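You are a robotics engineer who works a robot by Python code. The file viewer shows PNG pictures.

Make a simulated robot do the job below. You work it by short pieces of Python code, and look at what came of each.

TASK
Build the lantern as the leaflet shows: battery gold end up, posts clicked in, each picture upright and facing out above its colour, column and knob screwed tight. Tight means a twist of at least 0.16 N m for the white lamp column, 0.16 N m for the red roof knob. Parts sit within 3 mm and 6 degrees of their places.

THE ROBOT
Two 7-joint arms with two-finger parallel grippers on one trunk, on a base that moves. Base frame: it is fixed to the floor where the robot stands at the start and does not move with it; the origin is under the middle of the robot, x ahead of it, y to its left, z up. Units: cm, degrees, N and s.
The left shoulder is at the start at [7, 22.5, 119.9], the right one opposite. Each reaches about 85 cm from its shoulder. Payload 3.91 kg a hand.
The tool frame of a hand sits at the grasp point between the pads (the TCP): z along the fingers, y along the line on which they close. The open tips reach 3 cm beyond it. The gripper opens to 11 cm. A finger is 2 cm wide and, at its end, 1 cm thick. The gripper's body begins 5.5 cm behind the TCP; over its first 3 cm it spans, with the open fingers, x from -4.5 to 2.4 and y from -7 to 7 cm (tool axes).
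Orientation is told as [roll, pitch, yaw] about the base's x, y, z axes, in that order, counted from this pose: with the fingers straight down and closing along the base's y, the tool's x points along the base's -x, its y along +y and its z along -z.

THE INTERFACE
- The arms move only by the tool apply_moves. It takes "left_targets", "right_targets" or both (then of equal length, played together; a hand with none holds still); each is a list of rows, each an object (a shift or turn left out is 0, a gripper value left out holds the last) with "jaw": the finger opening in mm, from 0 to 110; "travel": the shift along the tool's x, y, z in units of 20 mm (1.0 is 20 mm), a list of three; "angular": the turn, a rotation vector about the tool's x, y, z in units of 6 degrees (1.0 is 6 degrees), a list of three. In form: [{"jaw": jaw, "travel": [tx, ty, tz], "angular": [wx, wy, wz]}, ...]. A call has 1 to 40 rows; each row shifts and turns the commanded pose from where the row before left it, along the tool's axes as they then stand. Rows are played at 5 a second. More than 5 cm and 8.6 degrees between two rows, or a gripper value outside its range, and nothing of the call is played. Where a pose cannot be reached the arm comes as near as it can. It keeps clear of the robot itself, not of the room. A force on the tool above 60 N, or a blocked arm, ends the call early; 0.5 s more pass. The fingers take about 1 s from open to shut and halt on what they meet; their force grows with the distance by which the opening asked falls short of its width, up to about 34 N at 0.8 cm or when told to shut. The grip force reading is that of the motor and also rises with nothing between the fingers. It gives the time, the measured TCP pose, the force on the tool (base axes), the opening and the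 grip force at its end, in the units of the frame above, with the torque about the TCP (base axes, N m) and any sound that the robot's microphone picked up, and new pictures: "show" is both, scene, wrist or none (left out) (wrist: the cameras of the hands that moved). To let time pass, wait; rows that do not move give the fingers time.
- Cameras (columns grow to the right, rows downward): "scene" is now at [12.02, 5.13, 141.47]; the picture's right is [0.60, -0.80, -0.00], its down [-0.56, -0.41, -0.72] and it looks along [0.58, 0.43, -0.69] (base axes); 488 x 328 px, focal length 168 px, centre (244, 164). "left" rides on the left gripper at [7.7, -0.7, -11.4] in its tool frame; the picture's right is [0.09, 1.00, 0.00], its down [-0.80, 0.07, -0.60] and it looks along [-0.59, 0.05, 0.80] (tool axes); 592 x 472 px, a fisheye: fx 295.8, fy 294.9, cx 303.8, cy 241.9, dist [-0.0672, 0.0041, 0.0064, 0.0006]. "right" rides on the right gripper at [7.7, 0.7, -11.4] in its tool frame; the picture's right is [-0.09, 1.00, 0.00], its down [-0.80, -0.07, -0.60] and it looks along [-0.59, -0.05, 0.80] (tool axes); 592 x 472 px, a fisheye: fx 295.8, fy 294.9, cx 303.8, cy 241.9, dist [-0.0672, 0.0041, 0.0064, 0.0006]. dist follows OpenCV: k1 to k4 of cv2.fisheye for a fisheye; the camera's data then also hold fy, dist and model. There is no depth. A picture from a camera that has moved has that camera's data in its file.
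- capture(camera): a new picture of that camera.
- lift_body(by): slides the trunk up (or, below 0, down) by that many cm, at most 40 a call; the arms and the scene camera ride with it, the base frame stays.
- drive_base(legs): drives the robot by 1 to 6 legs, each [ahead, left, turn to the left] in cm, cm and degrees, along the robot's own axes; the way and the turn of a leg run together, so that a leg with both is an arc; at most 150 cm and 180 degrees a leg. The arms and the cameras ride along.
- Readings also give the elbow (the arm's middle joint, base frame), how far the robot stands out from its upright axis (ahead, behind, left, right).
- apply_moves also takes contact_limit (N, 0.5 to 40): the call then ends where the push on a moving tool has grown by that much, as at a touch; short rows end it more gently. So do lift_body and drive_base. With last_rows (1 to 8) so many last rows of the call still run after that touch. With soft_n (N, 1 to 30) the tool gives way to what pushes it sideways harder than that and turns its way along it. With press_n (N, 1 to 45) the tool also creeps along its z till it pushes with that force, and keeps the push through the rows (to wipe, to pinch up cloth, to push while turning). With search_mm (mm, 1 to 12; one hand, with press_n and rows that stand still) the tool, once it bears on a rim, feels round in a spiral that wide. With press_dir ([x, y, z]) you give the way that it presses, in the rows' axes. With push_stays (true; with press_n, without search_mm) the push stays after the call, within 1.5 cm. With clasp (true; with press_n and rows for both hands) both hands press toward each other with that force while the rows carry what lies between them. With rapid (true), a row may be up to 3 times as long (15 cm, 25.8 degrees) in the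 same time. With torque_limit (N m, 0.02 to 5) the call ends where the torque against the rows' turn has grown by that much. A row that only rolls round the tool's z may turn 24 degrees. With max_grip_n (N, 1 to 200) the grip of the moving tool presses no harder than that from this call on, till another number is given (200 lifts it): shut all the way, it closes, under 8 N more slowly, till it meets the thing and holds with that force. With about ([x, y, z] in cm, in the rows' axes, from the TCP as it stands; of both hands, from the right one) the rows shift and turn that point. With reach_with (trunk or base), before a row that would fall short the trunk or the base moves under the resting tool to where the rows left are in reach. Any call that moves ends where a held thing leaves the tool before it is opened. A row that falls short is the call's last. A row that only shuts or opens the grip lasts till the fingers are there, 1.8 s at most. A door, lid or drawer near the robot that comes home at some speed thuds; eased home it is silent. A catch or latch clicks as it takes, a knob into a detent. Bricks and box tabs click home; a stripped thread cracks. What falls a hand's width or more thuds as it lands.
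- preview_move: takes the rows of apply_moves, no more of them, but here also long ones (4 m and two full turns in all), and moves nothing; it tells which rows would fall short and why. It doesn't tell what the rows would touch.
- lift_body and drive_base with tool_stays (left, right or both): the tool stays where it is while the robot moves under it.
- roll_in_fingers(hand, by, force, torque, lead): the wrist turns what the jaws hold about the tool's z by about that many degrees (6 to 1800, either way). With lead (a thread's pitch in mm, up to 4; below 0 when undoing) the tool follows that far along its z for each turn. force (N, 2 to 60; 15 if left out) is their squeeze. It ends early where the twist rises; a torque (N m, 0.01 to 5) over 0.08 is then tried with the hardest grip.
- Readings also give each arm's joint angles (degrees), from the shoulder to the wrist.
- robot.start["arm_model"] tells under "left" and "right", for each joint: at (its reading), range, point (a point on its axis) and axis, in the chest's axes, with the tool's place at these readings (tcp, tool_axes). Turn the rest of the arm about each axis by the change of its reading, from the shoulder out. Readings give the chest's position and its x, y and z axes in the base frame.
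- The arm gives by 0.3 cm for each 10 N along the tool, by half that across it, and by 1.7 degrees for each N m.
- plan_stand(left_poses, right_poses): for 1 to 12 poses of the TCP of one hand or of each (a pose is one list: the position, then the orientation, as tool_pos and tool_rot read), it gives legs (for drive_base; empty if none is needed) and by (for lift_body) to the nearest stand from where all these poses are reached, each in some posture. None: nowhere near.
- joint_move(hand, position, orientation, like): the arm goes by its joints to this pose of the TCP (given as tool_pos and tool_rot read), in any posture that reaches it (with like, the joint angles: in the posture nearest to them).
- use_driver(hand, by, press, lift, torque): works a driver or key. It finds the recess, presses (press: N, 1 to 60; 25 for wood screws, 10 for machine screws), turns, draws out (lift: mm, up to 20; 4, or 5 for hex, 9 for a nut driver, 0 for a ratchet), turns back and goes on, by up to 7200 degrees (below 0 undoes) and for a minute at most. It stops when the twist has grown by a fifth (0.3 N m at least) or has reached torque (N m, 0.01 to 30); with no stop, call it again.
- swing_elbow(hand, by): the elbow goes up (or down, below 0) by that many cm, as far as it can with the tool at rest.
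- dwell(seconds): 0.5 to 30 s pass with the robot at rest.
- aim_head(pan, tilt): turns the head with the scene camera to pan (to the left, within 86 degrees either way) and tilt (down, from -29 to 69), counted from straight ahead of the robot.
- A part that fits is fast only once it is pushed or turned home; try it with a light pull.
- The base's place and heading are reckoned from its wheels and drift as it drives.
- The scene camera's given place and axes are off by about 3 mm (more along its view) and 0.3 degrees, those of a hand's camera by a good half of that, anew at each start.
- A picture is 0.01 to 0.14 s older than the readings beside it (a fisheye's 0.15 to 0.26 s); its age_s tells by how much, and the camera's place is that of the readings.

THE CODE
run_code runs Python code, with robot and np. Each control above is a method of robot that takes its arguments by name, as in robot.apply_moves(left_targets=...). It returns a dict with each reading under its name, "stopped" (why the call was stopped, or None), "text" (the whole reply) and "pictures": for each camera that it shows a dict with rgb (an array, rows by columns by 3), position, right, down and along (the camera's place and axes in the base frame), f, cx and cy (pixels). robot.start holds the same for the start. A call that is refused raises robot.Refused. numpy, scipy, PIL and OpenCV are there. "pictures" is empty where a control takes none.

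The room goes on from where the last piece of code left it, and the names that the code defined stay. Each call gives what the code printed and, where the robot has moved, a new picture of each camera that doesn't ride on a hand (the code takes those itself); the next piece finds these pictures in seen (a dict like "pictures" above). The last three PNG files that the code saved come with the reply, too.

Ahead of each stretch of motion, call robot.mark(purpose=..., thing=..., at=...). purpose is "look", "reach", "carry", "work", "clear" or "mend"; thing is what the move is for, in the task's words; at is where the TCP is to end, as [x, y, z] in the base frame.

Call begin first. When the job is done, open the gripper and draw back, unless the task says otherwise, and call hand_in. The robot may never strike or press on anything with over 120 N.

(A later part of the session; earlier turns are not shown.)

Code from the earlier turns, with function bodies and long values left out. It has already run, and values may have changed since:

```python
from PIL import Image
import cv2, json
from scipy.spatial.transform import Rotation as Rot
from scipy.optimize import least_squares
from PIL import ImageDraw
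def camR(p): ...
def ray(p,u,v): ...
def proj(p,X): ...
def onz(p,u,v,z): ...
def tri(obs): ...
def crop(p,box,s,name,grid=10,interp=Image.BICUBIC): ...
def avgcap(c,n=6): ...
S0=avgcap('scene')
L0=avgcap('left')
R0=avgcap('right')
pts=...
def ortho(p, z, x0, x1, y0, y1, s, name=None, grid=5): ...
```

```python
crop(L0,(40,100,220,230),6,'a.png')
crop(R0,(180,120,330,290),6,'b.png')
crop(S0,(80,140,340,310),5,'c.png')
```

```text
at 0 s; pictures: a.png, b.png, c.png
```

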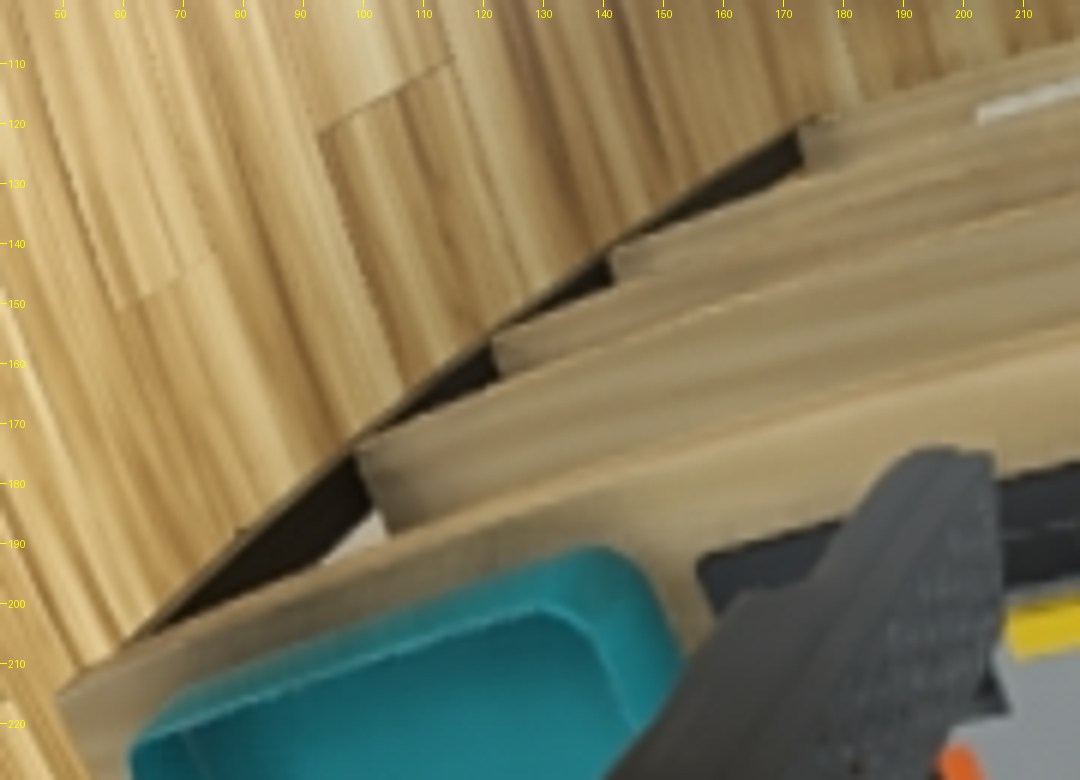

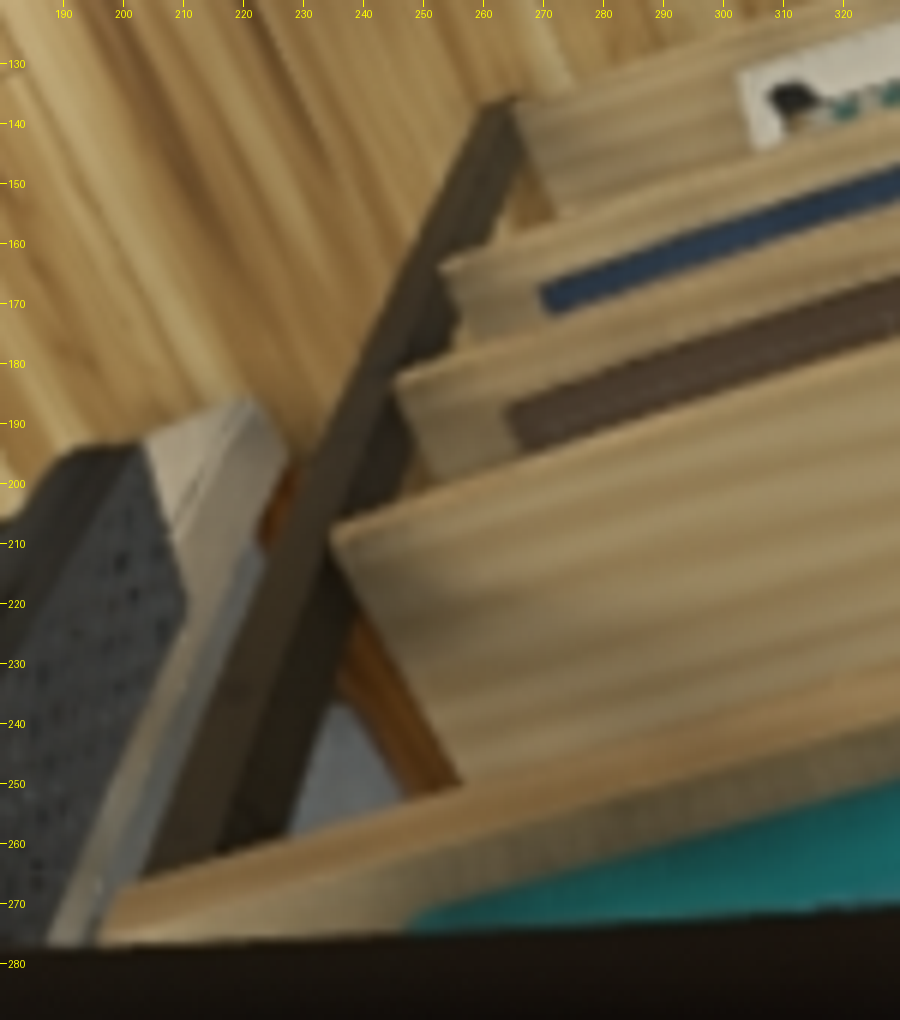

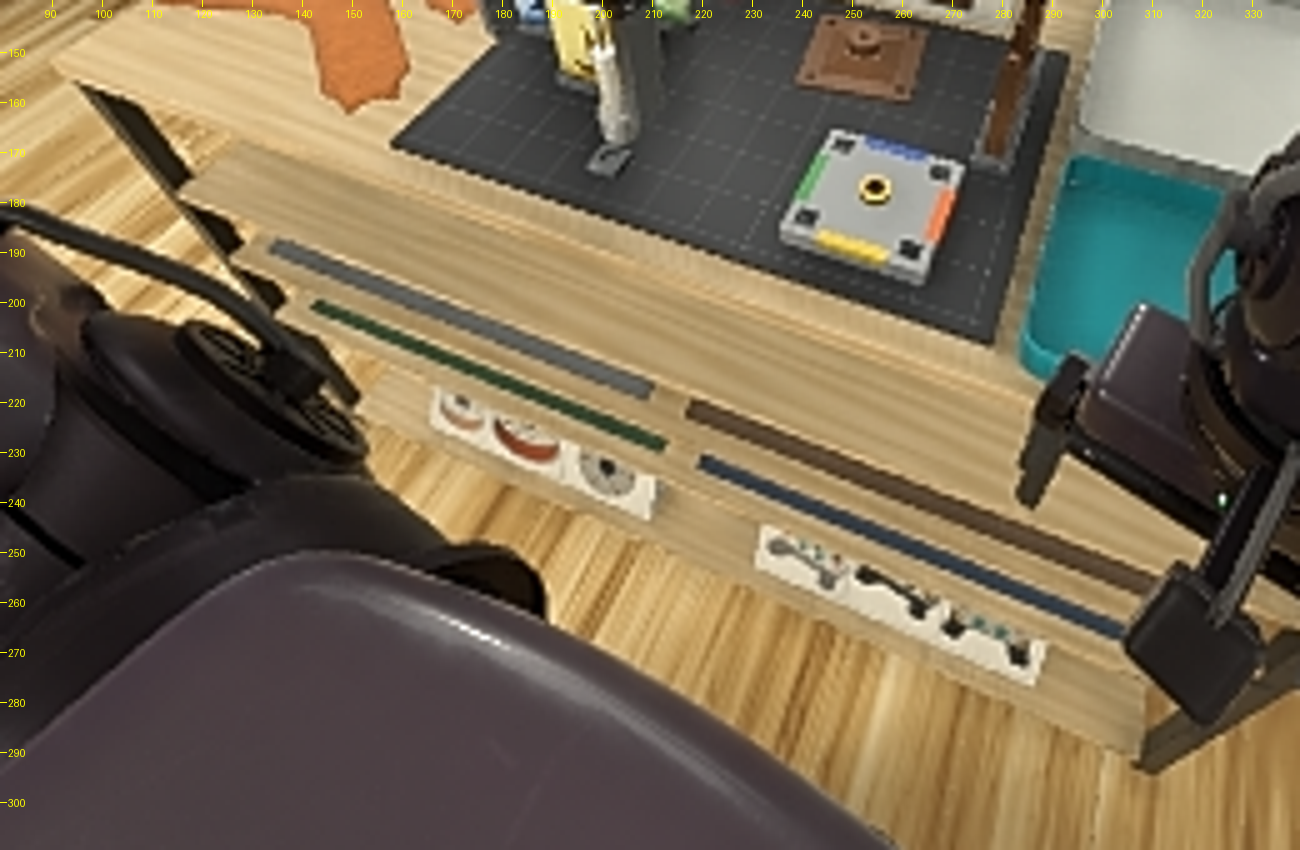

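```python
th=np.radians(14.5); Ut=np.array([np.cos(th),np.sin(th),0]);Vt=np.array([-np.sin(th),np.cos(th),0])
def uv(X): return np.array([X@Ut,X@Vt,X[2]])
def xy(u,v,z): return u*Ut+v*Vt+np.array([0,0,z])
for k,o in {'sh0':[(L0,172.5,121),(R0,265,137),(S0,307.5,290)],'sh1':[(L0,141,142),(R0,253,164)],'sh2':[(L0,121,157),(R0,245,183)],'sh3':[(L0,98.5,175),(R0,234.5,209)],'top':[(L0,49,216),(R0,196,275)]}.items():
    X,r=tri(o);print(k,X,uv(X),r)
print(uv(onz(S0,91,152,84)),uv(onz(L0,467,80,0)),uv(onz(R0,531,78,0)))
for k,(a,b,z) in {'knob':(225.7,137,85.5),'roof':(252,151,85),'rack0':(278,173,85),'rack1':(287,150,85),'green':(212,145,85),'leafL':(217,133,84),'leafR':(281,147.5,84),'matBR':(293.5,151,84),'matFR':(278,208.5,84),'matFL':(158,169,84)}.items(): print(k,onz(S0,a,b,z),uv(onz(S0,a,b,z)))
import inspect
print([m for m in dir(robot) if not m.startswith('_')])
```

```text
sh0 [ 52.65 -15.44   8.61] [ 47.11 -28.13   8.61] [0.44, 1.05, 1.12]
sh1 [ 53.57 -17.21  33.74] [ 47.55 -30.08  33.74] [0.08, 0.08]
sh2 [ 53.58 -17.13  47.99] [ 47.59 -30.    47.99] [0.08, 0.08]
sh3 [ 53.74 -17.23  61.26] [ 47.72 -30.14  61.26] [0.02, 0.02]
top [ 54.32 -20.39  82.12] [ 47.49 -33.34  82.12] [0.01, 0.01]
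[ 46.17 103.6   84.  ] [ 46.5  103.72   0.  ] [ 47.56 103.58   0.  ]
knob [70.49 61.69 85.5 ] [83.69 42.07 85.5 ]
roof [69.59 42.61 85.  ] [78.04 23.82 85.  ]
rack0 [63.64 23.99 85.  ] [67.62  7.29 85.  ]
rack1 [81.35 28.14 85.  ] [85.8   6.87 85.  ]
green [60.76 63.23 85.  ] [74.65 46.   85.  ]
leafL [72.09 70.27 84.  ] [87.39 49.98 84.  ]
leafR [82.59 32.17 84.  ] [88.02 10.46 84.  ]
matBR [83.88 25.36 84.  ] [87.56  3.55 84.  ]
matFR [47.85 15.35 84.  ] [50.17  2.88 84.  ]
matFL [32.66 71.78 84.  ] [49.59 61.32 84.  ]
['Refused', 'start']
at 0 s; pictures: none, as the robot has not moved
```

```python
AM=robot.start['arm_model']
R_DOWN=np.diag([-1.,1,-1])
def rpy2R(r): return Rot.from_euler('xyz',r,degrees=True).as_matrix()@R_DOWN
def R2rpy(R): return Rot.from_matrix(R@R_DOWN.T).as_euler('xyz',degrees=True)
def rodr(a,t):
    K=np.array([[0,-a[2],a[1]],[a[2],0,-a[0]],[-a[1],a[0],0]]);return np.eye(3)+np.sin(t)*K+(1-np.cos(t))*K@K
MOD={h:dict(at=np.array(m['at']),rng=np.array(m['range']),pt=np.array(m['point']),ax=np.array(m['axis'])/np.linalg.norm(m['axis'],axis=1)[:,None],tcp=np.array(m['tcp']),R=np.array(m['tool_axes']).T) for h,m in AM.items()}
def fk(h,q,full=False):
    m=MOD[h];R=np.eye(3);t=np.zeros(3);pts=[];axs=[]
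    for i in range(7):
        pts.append(R@m['pt'][i]+t);axs.append(R@m['ax'][i])
        Ri=rodr(m['ax'][i],np.radians(q[i]-m['at'][i]))
        t=t+R@(m['pt'][i]-Ri@m['pt'][i]);R=R@Ri
    if full: return R@m['tcp']+t,R@m['R'],np.array(pts),np.array(axs)
    return R@m['tcp']+t,R@m['R']
def ik(h,p,R,q0,w=0.002):
    m=MOD[h]
    def f(q):
        a,B=fk(h,q);return np.r_[a-p,Rot.from_matrix(B@R.T).as_rotvec()*30,w*(q-q0)]
    s=least_squares(f,np.clip(q0,m['rng'][:,0]+3.1,m['rng'][:,1]-3.1),bounds=(m['rng'][:,0]+3,m['rng'][:,1]-3),max_nfev=60)
    return s.x,np.linalg.norm(s.fun[:6])
def test(h,u,v,z,yaw,su,sv,sz=120,pitch=0):
    q,e=ik(h,np.array([u-su-.6,v-sv-.2,z-sz]),rpy2R([0,pitch,yaw]) if pitch==0 else Rot.from_euler('y',pitch,degrees=True).as_matrix()@rpy2R([0,0,yaw]),MOD[h]['at']+np.array([0,0,0,0,0,0,yaw if h=='left' else -yaw]))
    return q.round(),round(e,1)
for su,sv in [(16,26),(16,22)]:
  print(su,sv)
  for h,n,u,v,z,yaw in [('left','base',59,16,97,0),('left','base',59,16,97,-90),('left','base',59,16,97,-180),('left','base',59,16,97,-270),('left','basehi',59,16,112,-90),('left','knob',83,41,87,0),('left','col',59,40,97,0),('left','pic',82,56,96,-90),('left','roof',78,23,88,0),('right','roof',78,23,88,0),('right','post',70,6,97,0),('right','post',83,6,97,0),('right','base',59,16,97,0),('right','base',59,16,97,-90),('right','base',59,16,97,-180),('right','base',59,16,97,-270)]:
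    print(h,n,yaw,*test(h,u,v,z,yaw,su,sv))
```

```text
16 26
left base 0 [-63. 144.  69. 119. -56.  16. 169.] 17.7
left base -90 [-63. 144.  71. 123. -56.  14.  91.] 17.0
left base -180 [-63. 144.  71. 123. -56.  14.   1.] 17.0
left base -270 [-63. 144.  71. 123. -56.  14. -89.] 17.0
left basehi -90 [-59. 144.  87. 119. -69.  27.  93.] 16.2
left knob 0 [-63. 144.  43.  91. -44.  17. 147.] 14.4
left col 0 [-62. 144.  63. 115. -72.  16. 166.] 0.0
left pic -90 [-63. 144.  45.  73. -61.  27.  37.] 6.3
left roof 0 [-63. 144.  53. 105. -44.  12. 161.] 20.9
right roof 0 [ 115.   -7. -144.   76.  -35.   31. -169.] 9.2
right post 0 [ 136.   13. -144.  109.  -44.   24. -169.] 12.7
right post 0 [ 126.    9. -144.   87.  -42.   27. -169.] 18.2
right base 0 [ 142.    8. -144.  118.  -33.   29. -169.] 2.2
right base -90 [ 110.   31. -107.  111.  -78.   14. -101.] 0.0
right base -180 [ 110.   31. -107.  111.  -78.   14.  -11.] 0.0
right base -270 [ 110.   31. -107.  111.  -78.   14.   79.] 0.0
16 22
left base 0 [-63. 144.  68. 118. -59.  16. 169.] 14.6
left base -90 [-63. 144.  70. 122. -59.  14.  89.] 14.0
left base -180 [-63. 144.  70. 122. -59.  14.  -1.] 14.0
left base -270 [-63. 144.  70. 122. -59.  14. -91.] 14.0
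left basehi -90 [-59. 144.  87. 118. -74.  28.  90.] 13.3
left knob 0 [-63. 144.  41.  88. -44.  19. 144.] 12.8
left col 0 [-48. 144.  45. 118. -59.  21. 164.] 0.0
left pic -90 [-63. 144.  41.  68. -60.  30.  33.] 5.6
left roof 0 [-63. 144.  51. 103. -45.  13. 158.] 18.4
right roof 0 [ 114.  -11. -144.   71.  -34.   34. -169.] 8.1
right post 0 [ 136.    9. -144.  105.  -40.   27. -169.] 10.4
right post 0 [ 125.    6. -144.   84.  -39.   31. -169.] 16.2
right base 0 [ 141.    4. -143.  113.  -30.   32. -169.] 0.0
right base -90 [ 109.   24. -106.  107.  -77.   15.  -97.] 0.0
right base -180 [ 109.   24. -106.  107.  -77.   15.   -7.] 0.0
right base -270 [ 109.   24. -106.  107.  -77.   15.   83.] 0.0
at 0 s; pictures: none, as the robot has not moved
```

```python
qR=np.array([110,31,-107,111,-78,14,-11.])
a,B=fk('right',qR);print(a,R2rpy(B))
import itertools
for s in itertools.product([1,-1],repeat=3):
    q=qR*np.array([1,1,s[0],1,s[1],s[2],1]);a,B=fk('left',q);print(s,a,R2rpy(B))
```

```text
[ 42.26 -10.14 -22.94] [ -0.04  -0.23 179.87]
(1, 1, 1) [ 42.29   9.83 -22.91] [  -0.14   -0.23 -179.86]
(1, 1, -1) [ 51.05  11.55 -20.71] [ -5.94  27.21 178.65]
(1, -1, 1) [32.74 -2.96 25.27] [ 159.15   30.9  -163.77]
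(1, -1, -1) [41.5  -1.24 27.46] [ 157.11    5.32 -153.09]
(-1, 1, 1) [-4.7  63.42 11.61] [-132.66    8.77 -110.96]
(-1, 1, -1) [ 1.02 70.53 12.69] [-137.74  -10.91 -130.23]
(-1, -1, 1) [ 19.21  50.76 -31.33] [  20.37   -2.67 -143.8 ]
(-1, -1, -1) [ 24.92  57.88 -30.25] [  16.55   23.44 -135.03]
at 0 s; pictures: none, as the robot has not moved
```

```python
def ikc(h,p,R,q0=None):
    # prefers the middle of the ranges
    m=MOD[h];mid=m['rng'].mean(1);half=(m['rng'][:,1]-m['rng'][:,0])/2
    def f(q):
        a,B=fk(h,q);return np.r_[a-p,Rot.from_matrix(B@R.T).as_rotvec()*30,0.3*((q-mid)/half)**4]
    s=least_squares(f,np.clip(q0,m['rng'][:,0]+3.1,m['rng'][:,1]-3.1),bounds=(m['rng'][:,0]+3,m['rng'][:,1]-3),max_nfev=150)
    return s.x,np.linalg.norm(s.fun[:6])
def test(h,u,v,z,yaw,su,sv,sz=120,pitch=0):
    R=Rot.from_euler('y',pitch,degrees=True).as_matrix()@rpy2R([0,0,yaw])
    q0=qR.copy();q0[6]+=(yaw-180)*(1 if h=='left' else -1)
    q,e=ikc(h,np.array([u-su-.6,v-sv-.2,z-sz]),R,q0)
    return q.round(),round(e,1),fk(h,q,True)[2][3]+[su,sv,sz]
for su,sv in [(17,24)]:
  print(su,sv)
  for h,n,u,v,z,yaw in [('left','base',59,16,97,90),('left','base',59,16,97,180),('left','base',59,16,97,270),('left','basehi',59,16,112,270),('left','baselo',59,16,88,270),('left','knob',83,41,87,180),('left','col',59,40,97,180),('left','pic',82,56,96,270),('left','pic',82,56,110,270),('left','roof',78,23,88,180),('right','roof',78,23,88,180),('right','post',70,6,97,180),('right','post',83,6,97,180),('right','base',59,16,97,90)]:
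    print(h,n,yaw,*test(h,u,v,z,yaw,su,sv))
```

```text
17 24
left base 90 [ 119.   -4. -115.   92.  -62.   28.  -83.] 0.0 [ 50.19  42.19 133.63]
left base 180 [ 118.   -4. -115.   92.  -62.   28.    7.] 0.0 [ 50.2  42.2 133.6]
left base 270 [ 118.   -4. -114.   92.  -62.   27.   97.] 0.0 [ 50.24  42.23 133.53]
left basehi 270 [ 140.   -4. -114.   89.  -62.   51.   95.] 0.0 [ 43.26  42.42 142.55]
left baselo 270 [ 103.   -5. -115.   87.  -64.   14.   93.] 0.0 [ 52.82  41.75 125.86]
left knob 180 [  92.    2. -131.   31.  -68.   36.  -55.] 0.0 [ 53.73  45.89 119.68]
left col 180 [ 124.   38. -124.  118.  -68.   18.  -14.] 0.0 [ 44.73  63.56 132.84]
left pic 270 [ 105.   20. -135.   41.  -73.   39.   22.] 0.0 [ 51.8   55.09 126.04]
left pic 270 [ 120.   16. -144.   42.  -81.   51.   17.] 1.5 [ 49.66  53.67 133.27]
left roof 180 [  95.  -14. -130.   36.  -67.   35.  -34.] 0.0 [ 52.41  37.57 121.16]
right roof 180 [  95.   -9. -126.   40.  -68.   31.  -36.] 0.0 [ 52.98   7.78 121.51]
right post 180 [ 118.   30. -126.   92.  -68.   24.  -31.] 0.0 [ 47.89 -12.12 131.7 ]
right post 180 [ 106.    5. -137.   40.  -71.   44.  -53.] 0.0 [ 52.94   0.24 126.73]
right base 90 [ 122.   24. -120.  114.  -64.   20.   87.] 0.0 [ 48.05  -9.25 134.05]
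at 0 s; pictures: none, as the robot has not moved
```

```python
g=xy(17,25,0)[:2]-np.array([-0.16,-0.02]);h2=th/2
leg=np.array([[np.cos(h2),np.sin(h2)],[-np.sin(h2),np.cos(h2)]])@g/(np.sin(h2)/h2)
print(g,leg)
robot.mark(purpose='reach',thing='lantern parts on the mat',at=list(xy(50.5,63.7,112.5)))
r=robot.drive_base(legs=[[float(leg[0]),float(leg[1]),14.5]])
print(r['text'])
robot.mark(purpose='look',thing='lantern parts on the mat',at=list(r['left_tool_pos']))
r=robot.aim_head(pan=5,tilt=50);ST=r
S1=avgcap('scene');L1=avgcap('left');R1=avgcap('right')
crop(S1,(0,0,488,328),3,'a.png',grid=20)
crop(L1,(0,0,592,472),2,'b.png',grid=20)
crop(R1,(0,0,592,472),2,'c.png',grid=20)
```

```text
[10.36 28.48] [13.91 27.02]
clock: 2.5
left_tool_pos: [33.18, 73.85, 112.4]
left_tool_rot: [-0.2, 0.2, 14.6]
left_wrist_force: [0.6, 0.4, -0.1]
left_moment: [-0.01, 0.0, -0.01]
left_finger_gap: 10.97
left_gripper_force: 0.1
left_joint angles: [14.0, 131.8, 0.8, 123.0, -78.9, 42.9, 122.4]
left_elbow: [3.13, 72.46, 139.85]
right_tool_pos: [40.15, 36.33, 105.96]
right_tool_rot: [-0.3, 0.2, 14.5]
right_wrist_force: [-0.1, 0.6, -0.4]
right_moment: [0.01, 0.01, 0.02]
right_finger_gap: 11.01
right_gripper_force: 0.0
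right_joint angles: [117.3, 15.5, -87.6, 122.0, -83.7, 27.3, -161.5]
right_elbow: [49.7, 8.38, 133.6]
trunk travel left (down, up): [-69.4, 24.6]
robot x, y, heading: [10.43, 27.79, 14.6]
stands out: [41.0, 26.5, 53.2, 34.4]
chest position: [10.75, 28.28, 119.92]
chest axes: [[0.9681, 0.2505, -0.0033], [-0.2505, 0.9681, -0.0027], [0.0025, 0.0034, 1.0]]
head pan, tilt: [36.6, 43.7]
at 4 s; pictures: scene, a.png, b.png, c.png
```

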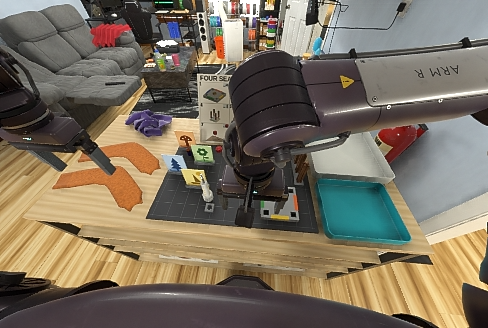

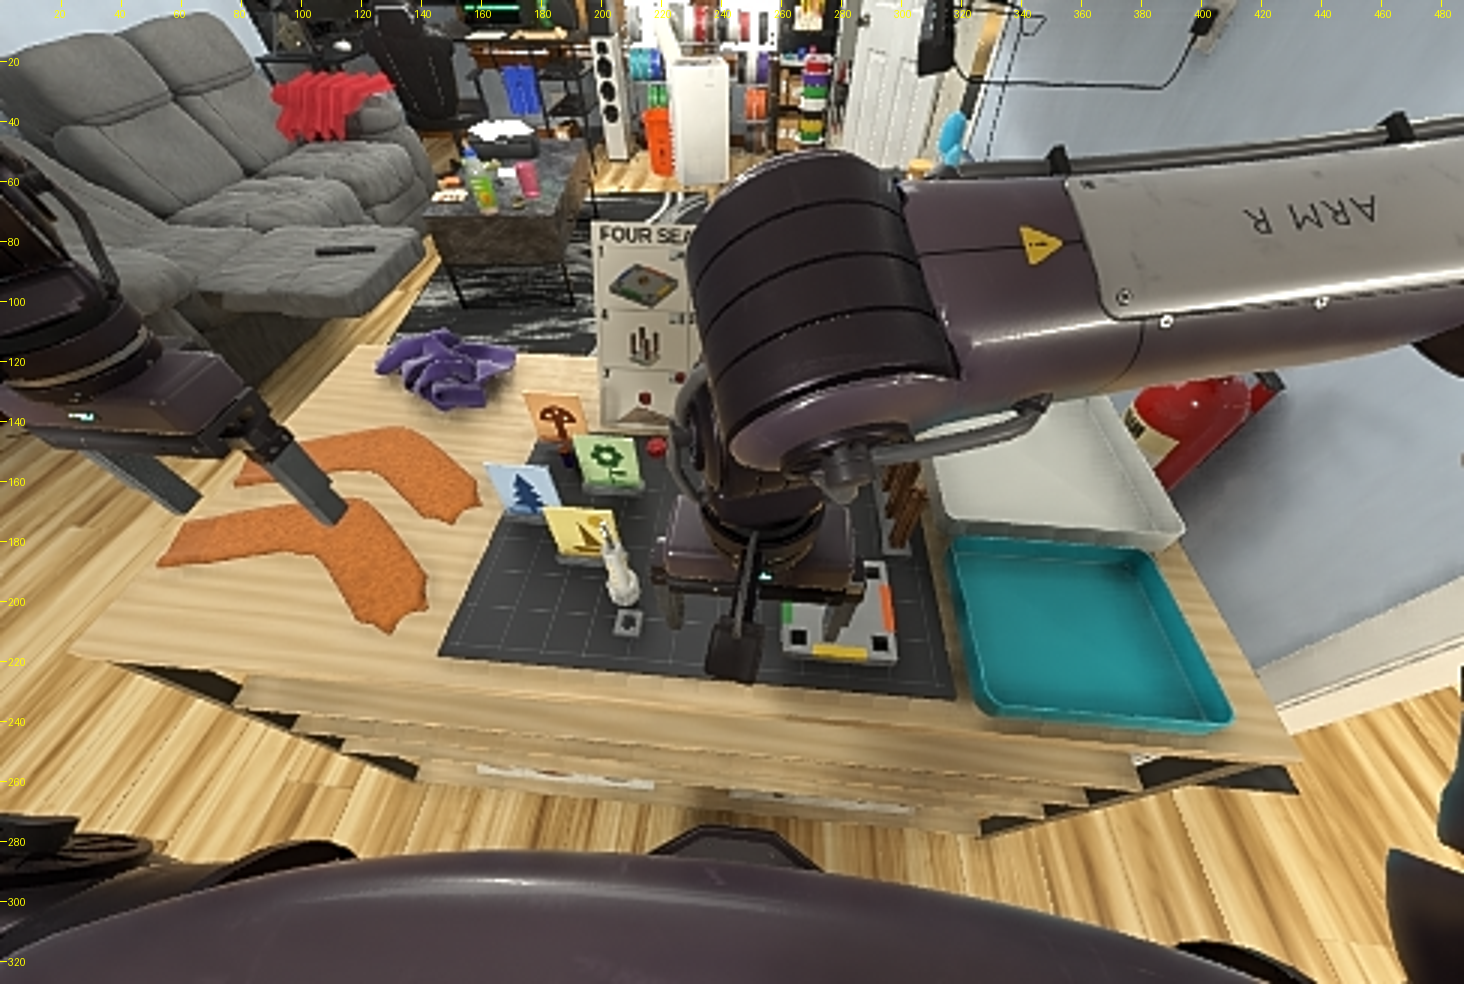

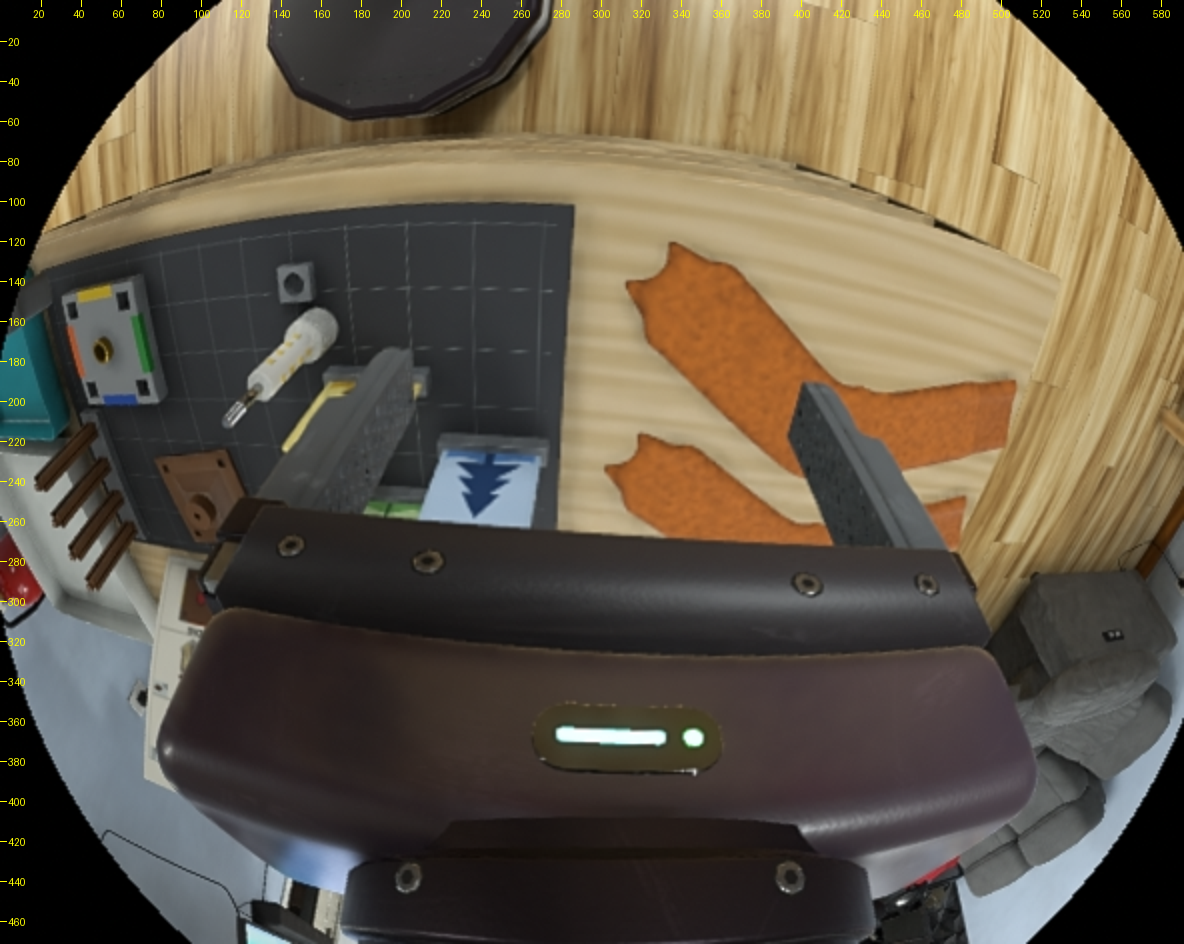

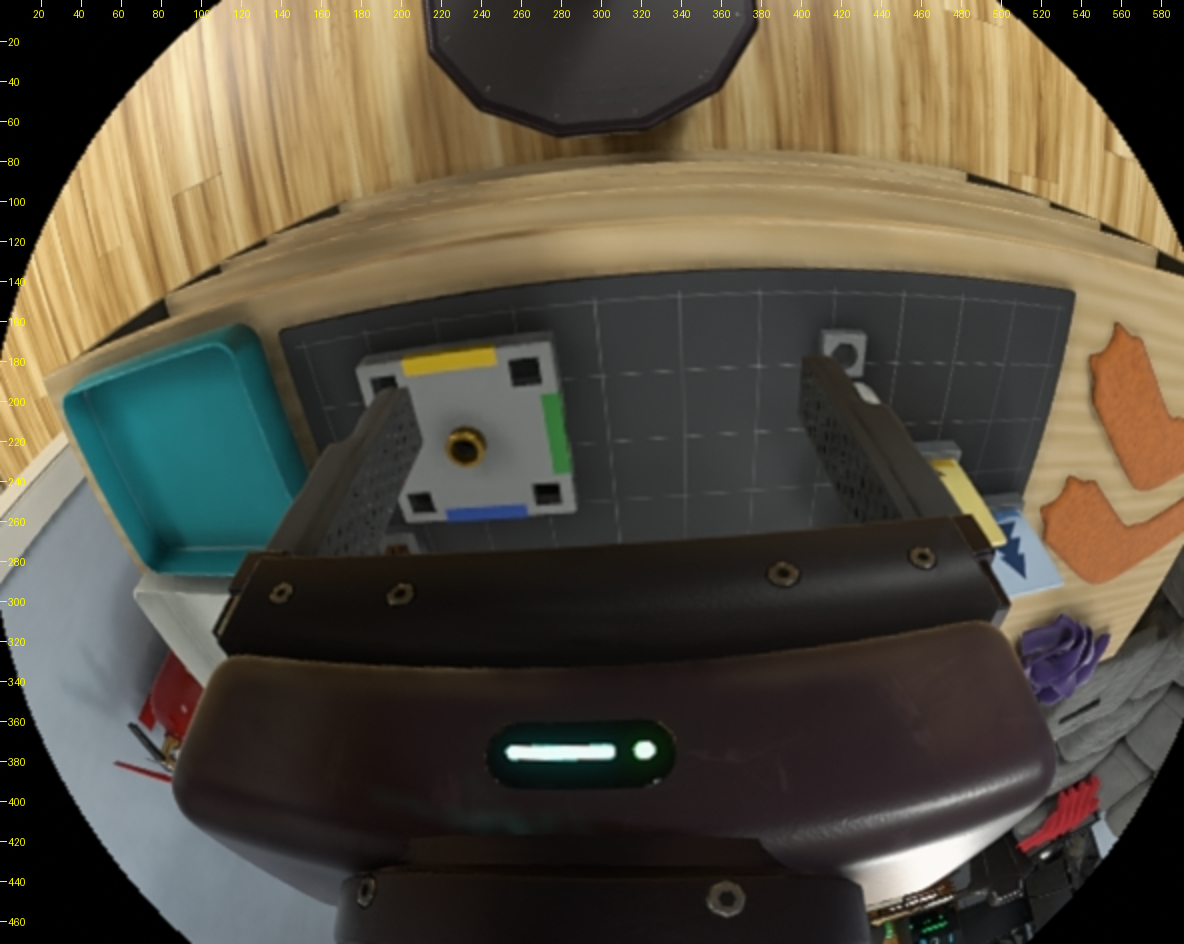

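```python
crop(S1,(155,122,235,220),13,'a.png',grid=5)
crop(L1,(10,130,130,305),7,'b.png').rotate(180).save('b.png')
crop(L1,(100,120,290,270),7,'c.png')
```

```text
at 4 s; pictures: a.png, b.png, c.png
```

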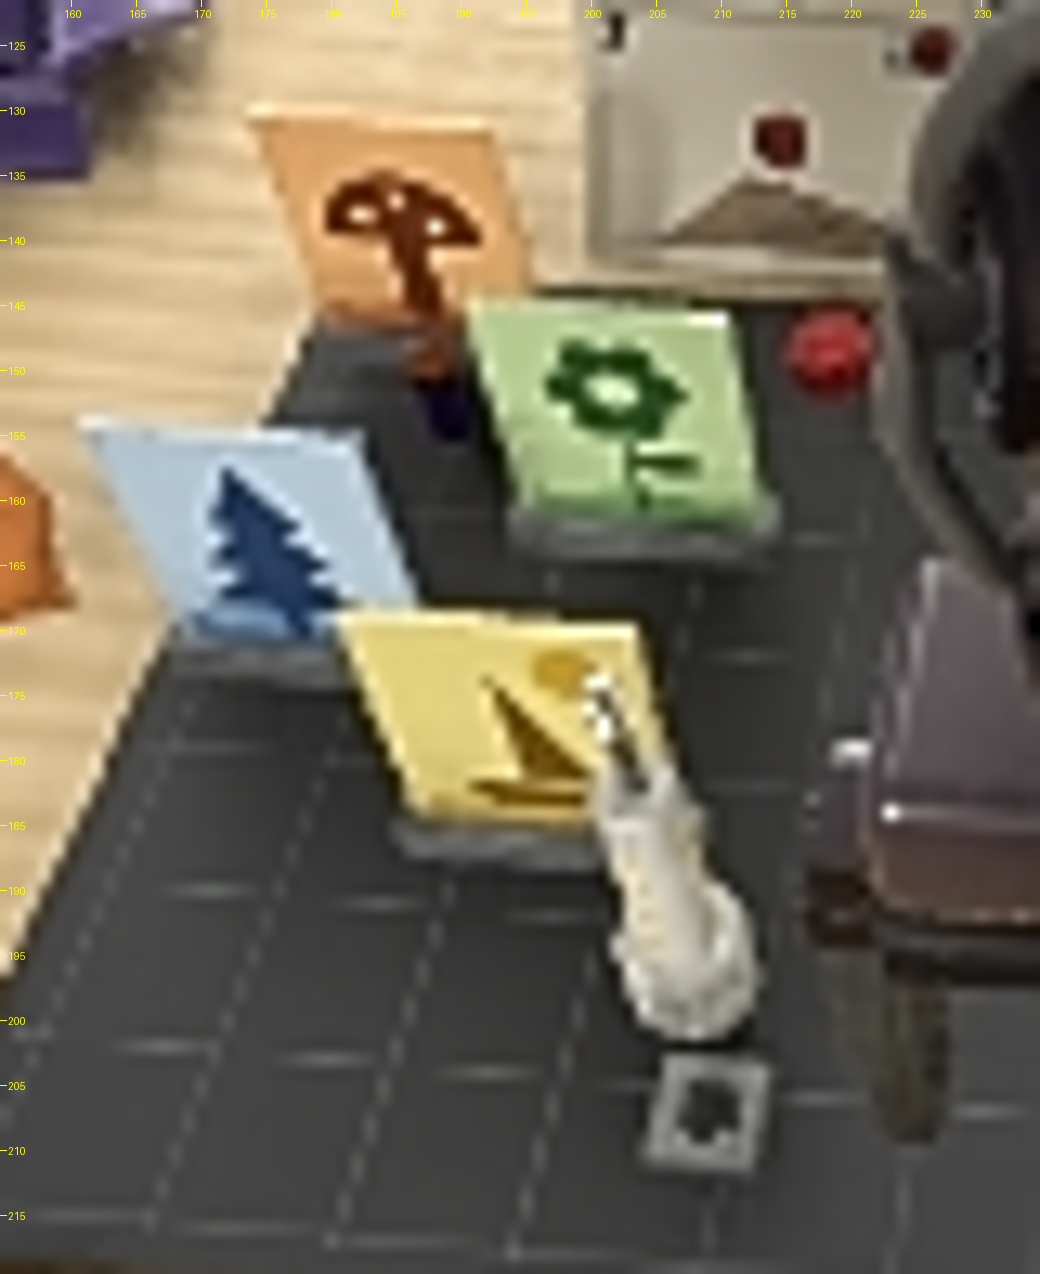

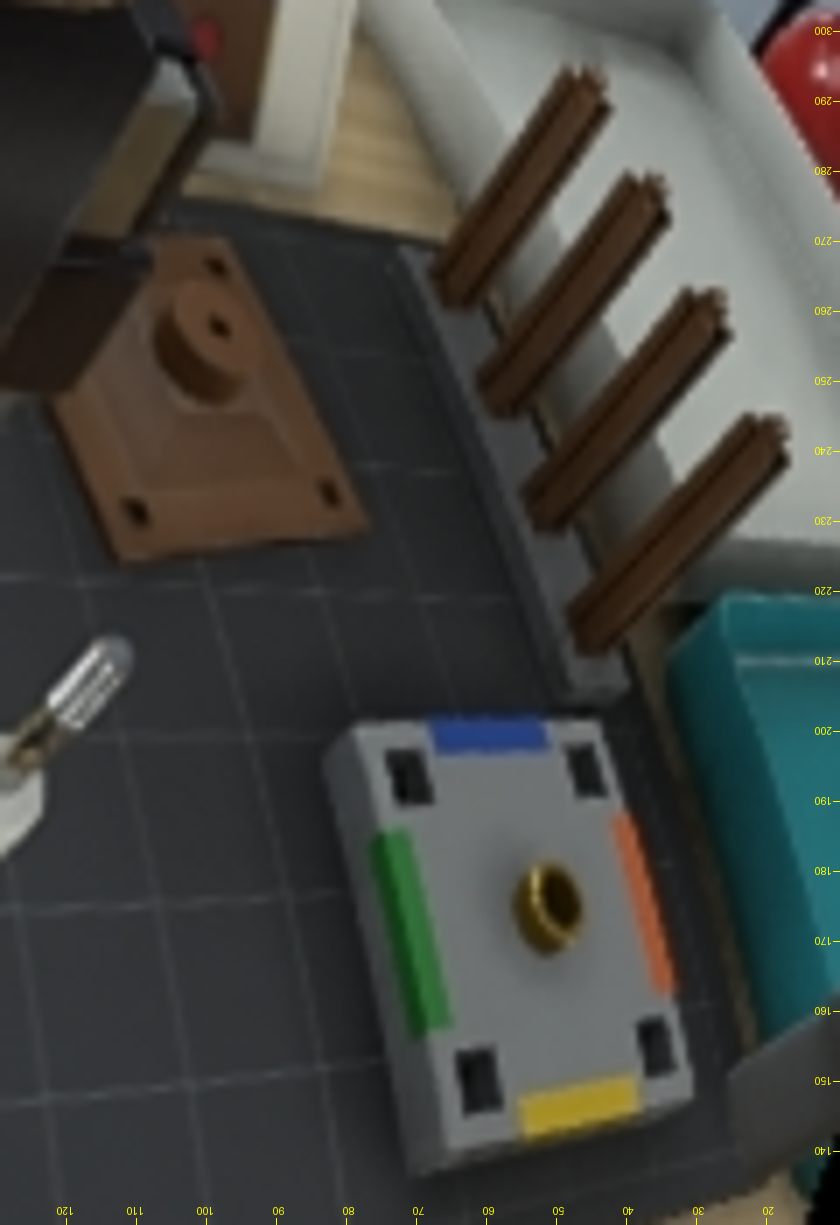

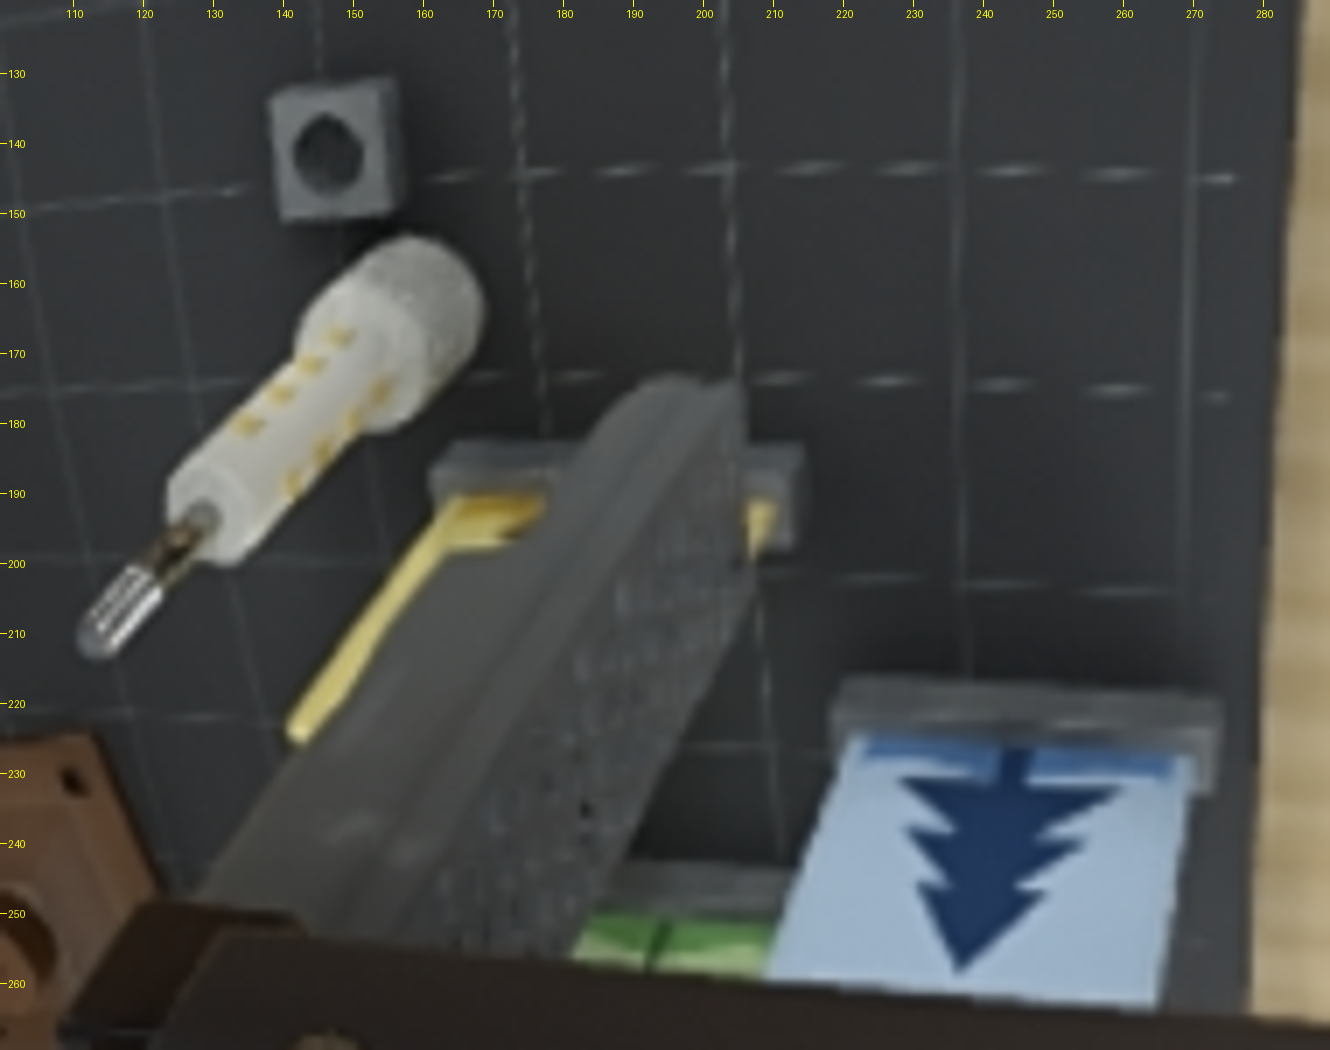

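```python
RT=np.array([Ut,Vt,[0,0,1]])  # base->table
def T(p):
    q=dict(p)
    for k in ['position','right','down','along']: q[k]=RT@np.array(p[k])
    return q
s1,l1,r1=T(S1),T(L1),T(R1);s0,l0,r0=T(S0),T(L0),T(R0)
print(s1['position'],l1['position'],r1['position'])
crop(r1,(170,155,300,280),9,'a.png')
crop(r1,(395,135,545,305),7,'b.png')
crop(l1,(10,130,130,305),7,'c.png')
```

```text
[ 30.16  25.32 140.59] [ 42.9   62.49 124.05] [ 40.17  25.57 117.39]
at 4 s; pictures: a.png, b.png, c.png
```

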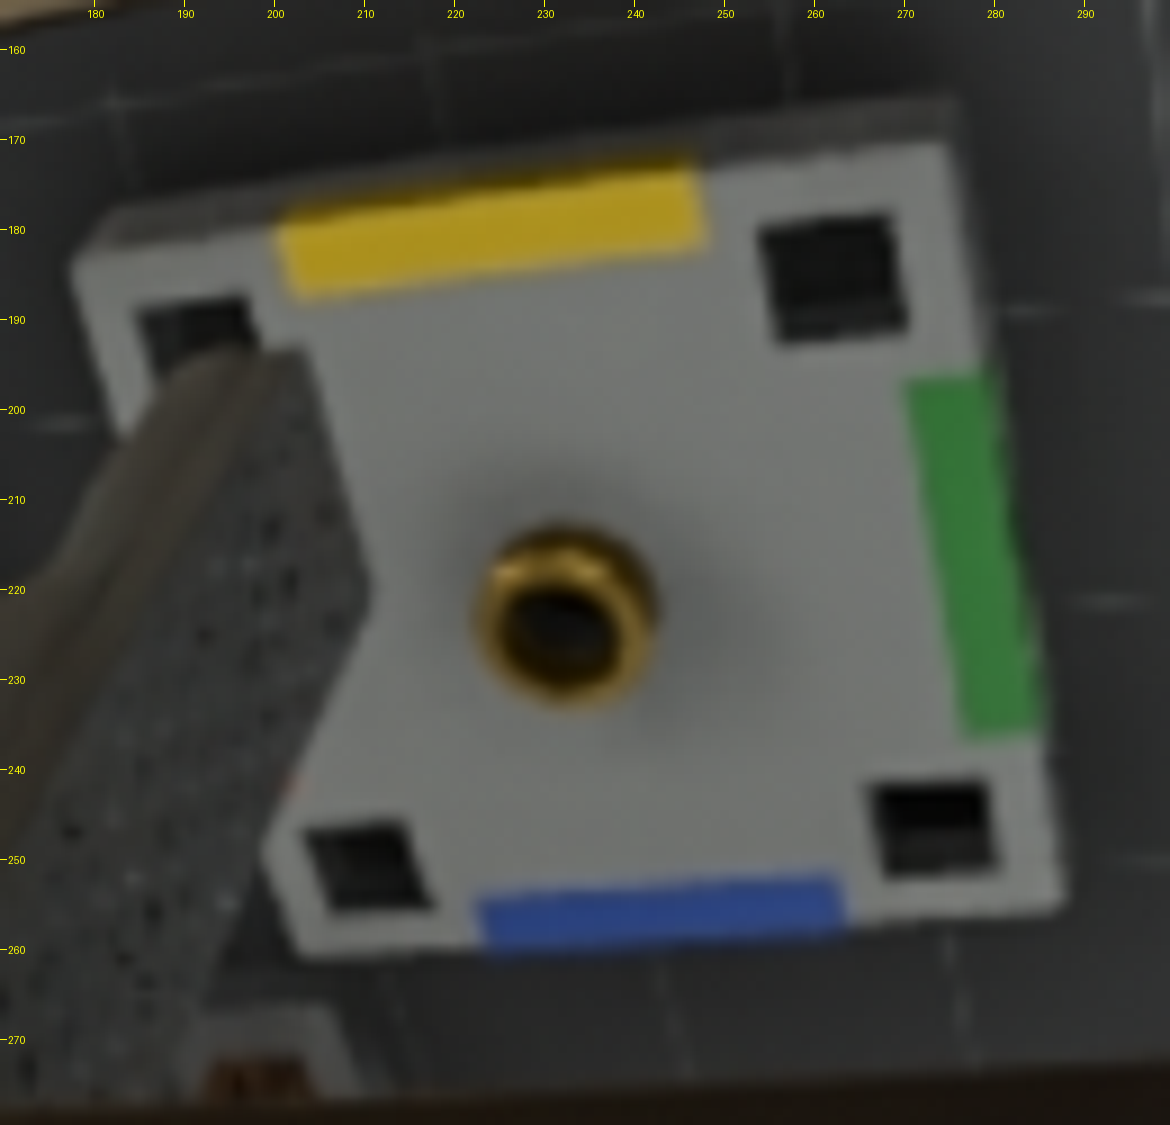

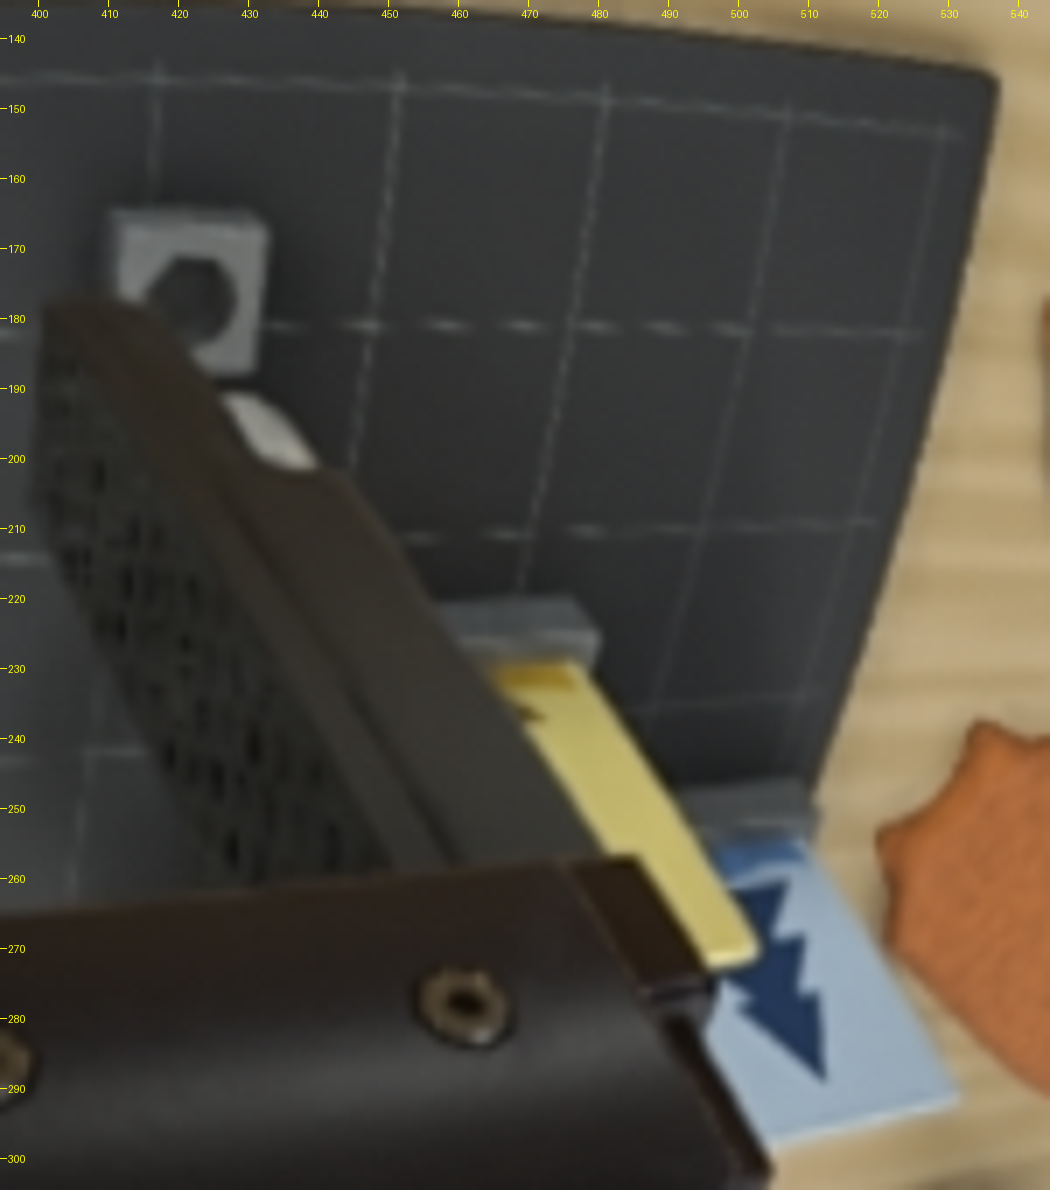

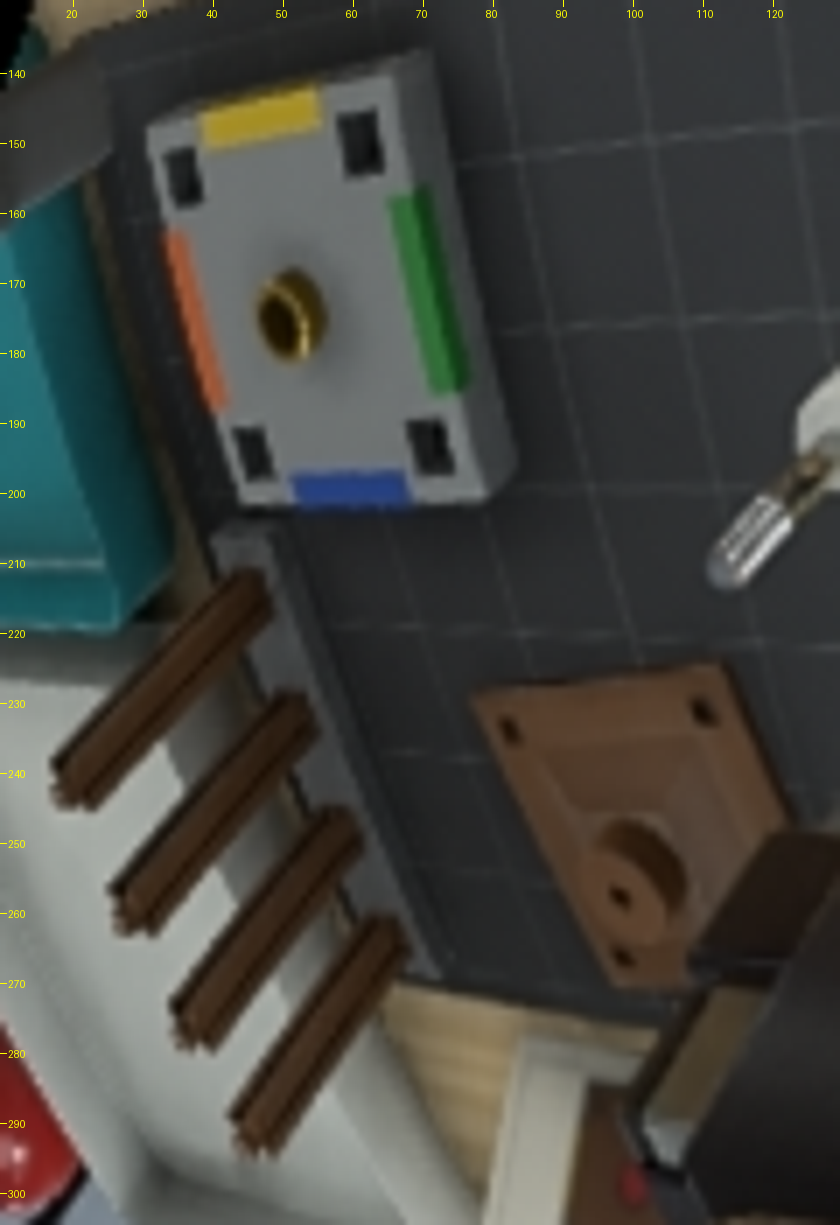

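```python
pts={'YG':[(l1,66,140.3),(r1,274.5,170.5)],'GB':[(l1,79.3,200.8),(r1,288,255.7)],'BO':[(l1,44,201.5),(r1,203,261)],'OY':[(l1,30.3,147.7),(r1,177.3,183.3)],
'hYG':[(l1,61.2,150),(r1,262,185.6)],'hGB':[(l1,71.3,193.3),(r1,273,246.6)],'hBO':[(l1,46,194.3),(r1,210.4,250.8)],
'socket':[(l1,49.7,175.2),(r1,231.8,224.6)],
'holder':[(l1,146.3,141.6),(r1,421.6,177.5),(s1,209.2,207.3)],
'matFL':[(l1,287,102.3),(r1,537.5,145.3),(s1,146.2,218.3)],
'g1':[(l1,270,145),(r1,522.5,182)],'g2':[(l1,236,143.8),(r1,501.5,181.3)],'g3':[(l1,203.2,143.3),(r1,476,181)],'g4':[(l1,204.5,173.3),(r1,470.5,210.6)],
'treetop':[(l1,236.8,258.8),(r1,512.5,289.3),(s1,172.3,157.5)],
'yelL':[(r1,502.8,270.5),(s1,180.3,169.3)],'yelR':[(l1,141.8,224.3),(s1,204,170.3)],
'bluL':[(r1,531.7,291.2),(s1,161,154.3)],
'coltop':[(l1,113.3,210.8),(s1,200.5,174)],'colsh':[(l1,128.3,194),(s1,204,182)],
}
for k,o in pts.items(): print(k,*tri(o), tri(o[:2])[0])
```

```text
YG [52.81 20.96 85.37] [0.19, 0.19] [52.81 20.96 85.37]
GB [65.39 21.1  85.56] [0.25, 0.25] [65.39 21.1  85.56]
BO [65.35  8.44 85.72] [0.2, 0.2] [65.35  8.44 85.72]
OY [52.7   8.35 85.6 ] [0.18, 0.18] [52.7   8.35 85.6 ]
hYG [54.47 19.25 85.65] [0.21, 0.21] [54.47 19.25 85.65]
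hGB [63.65 19.26 85.59] [0.22, 0.22] [63.65 19.26 85.59]
hBO [63.6  10.17 85.7 ] [0.19, 0.19] [63.6  10.17 85.7 ]
socket [58.95 14.72 86.63] [0.23, 0.23] [58.95 14.72 86.63]
holder [55.05 39.47 84.99] [0.29, 0.37, 0.41] [55.06 39.24 84.66]
matFL [49.57 60.74 83.8 ] [0.3, 0.22, 0.33] [49.48 60.69 83.55]
g1 [56.02 58.7  83.58] [0.18, 0.18] [56.02 58.7  83.58]
g2 [55.99 53.74 83.7 ] [0.18, 0.18] [55.99 53.74 83.7 ]
g3 [56.   48.65 83.7 ] [0.23, 0.23] [56.   48.65 83.7 ]
g4 [60.91 48.64 83.79] [0.22, 0.22] [60.91 48.64 83.79]
treetop [69.71 55.49 93.24] [0.43, 0.32, 0.55] [69.71 55.3  92.94]
yelL [65.51 51.44 92.72] [0.16, 0.16] [65.51 51.44 92.72]
yelR [63.9  42.12 94.52] [0.34, 0.34] [63.9  42.12 94.52]
bluL [71.83 61.34 92.81] [0.02, 0.02] [71.83 61.34 92.81]
coltop [59.1  41.22 98.98] [0.34, 0.34] [59.1  41.22 98.98]
colsh [59.17 40.98 94.55] [0.31, 0.31] [59.17 40.98 94.55]
at 4 s; pictures: none, as the robot has not moved
```

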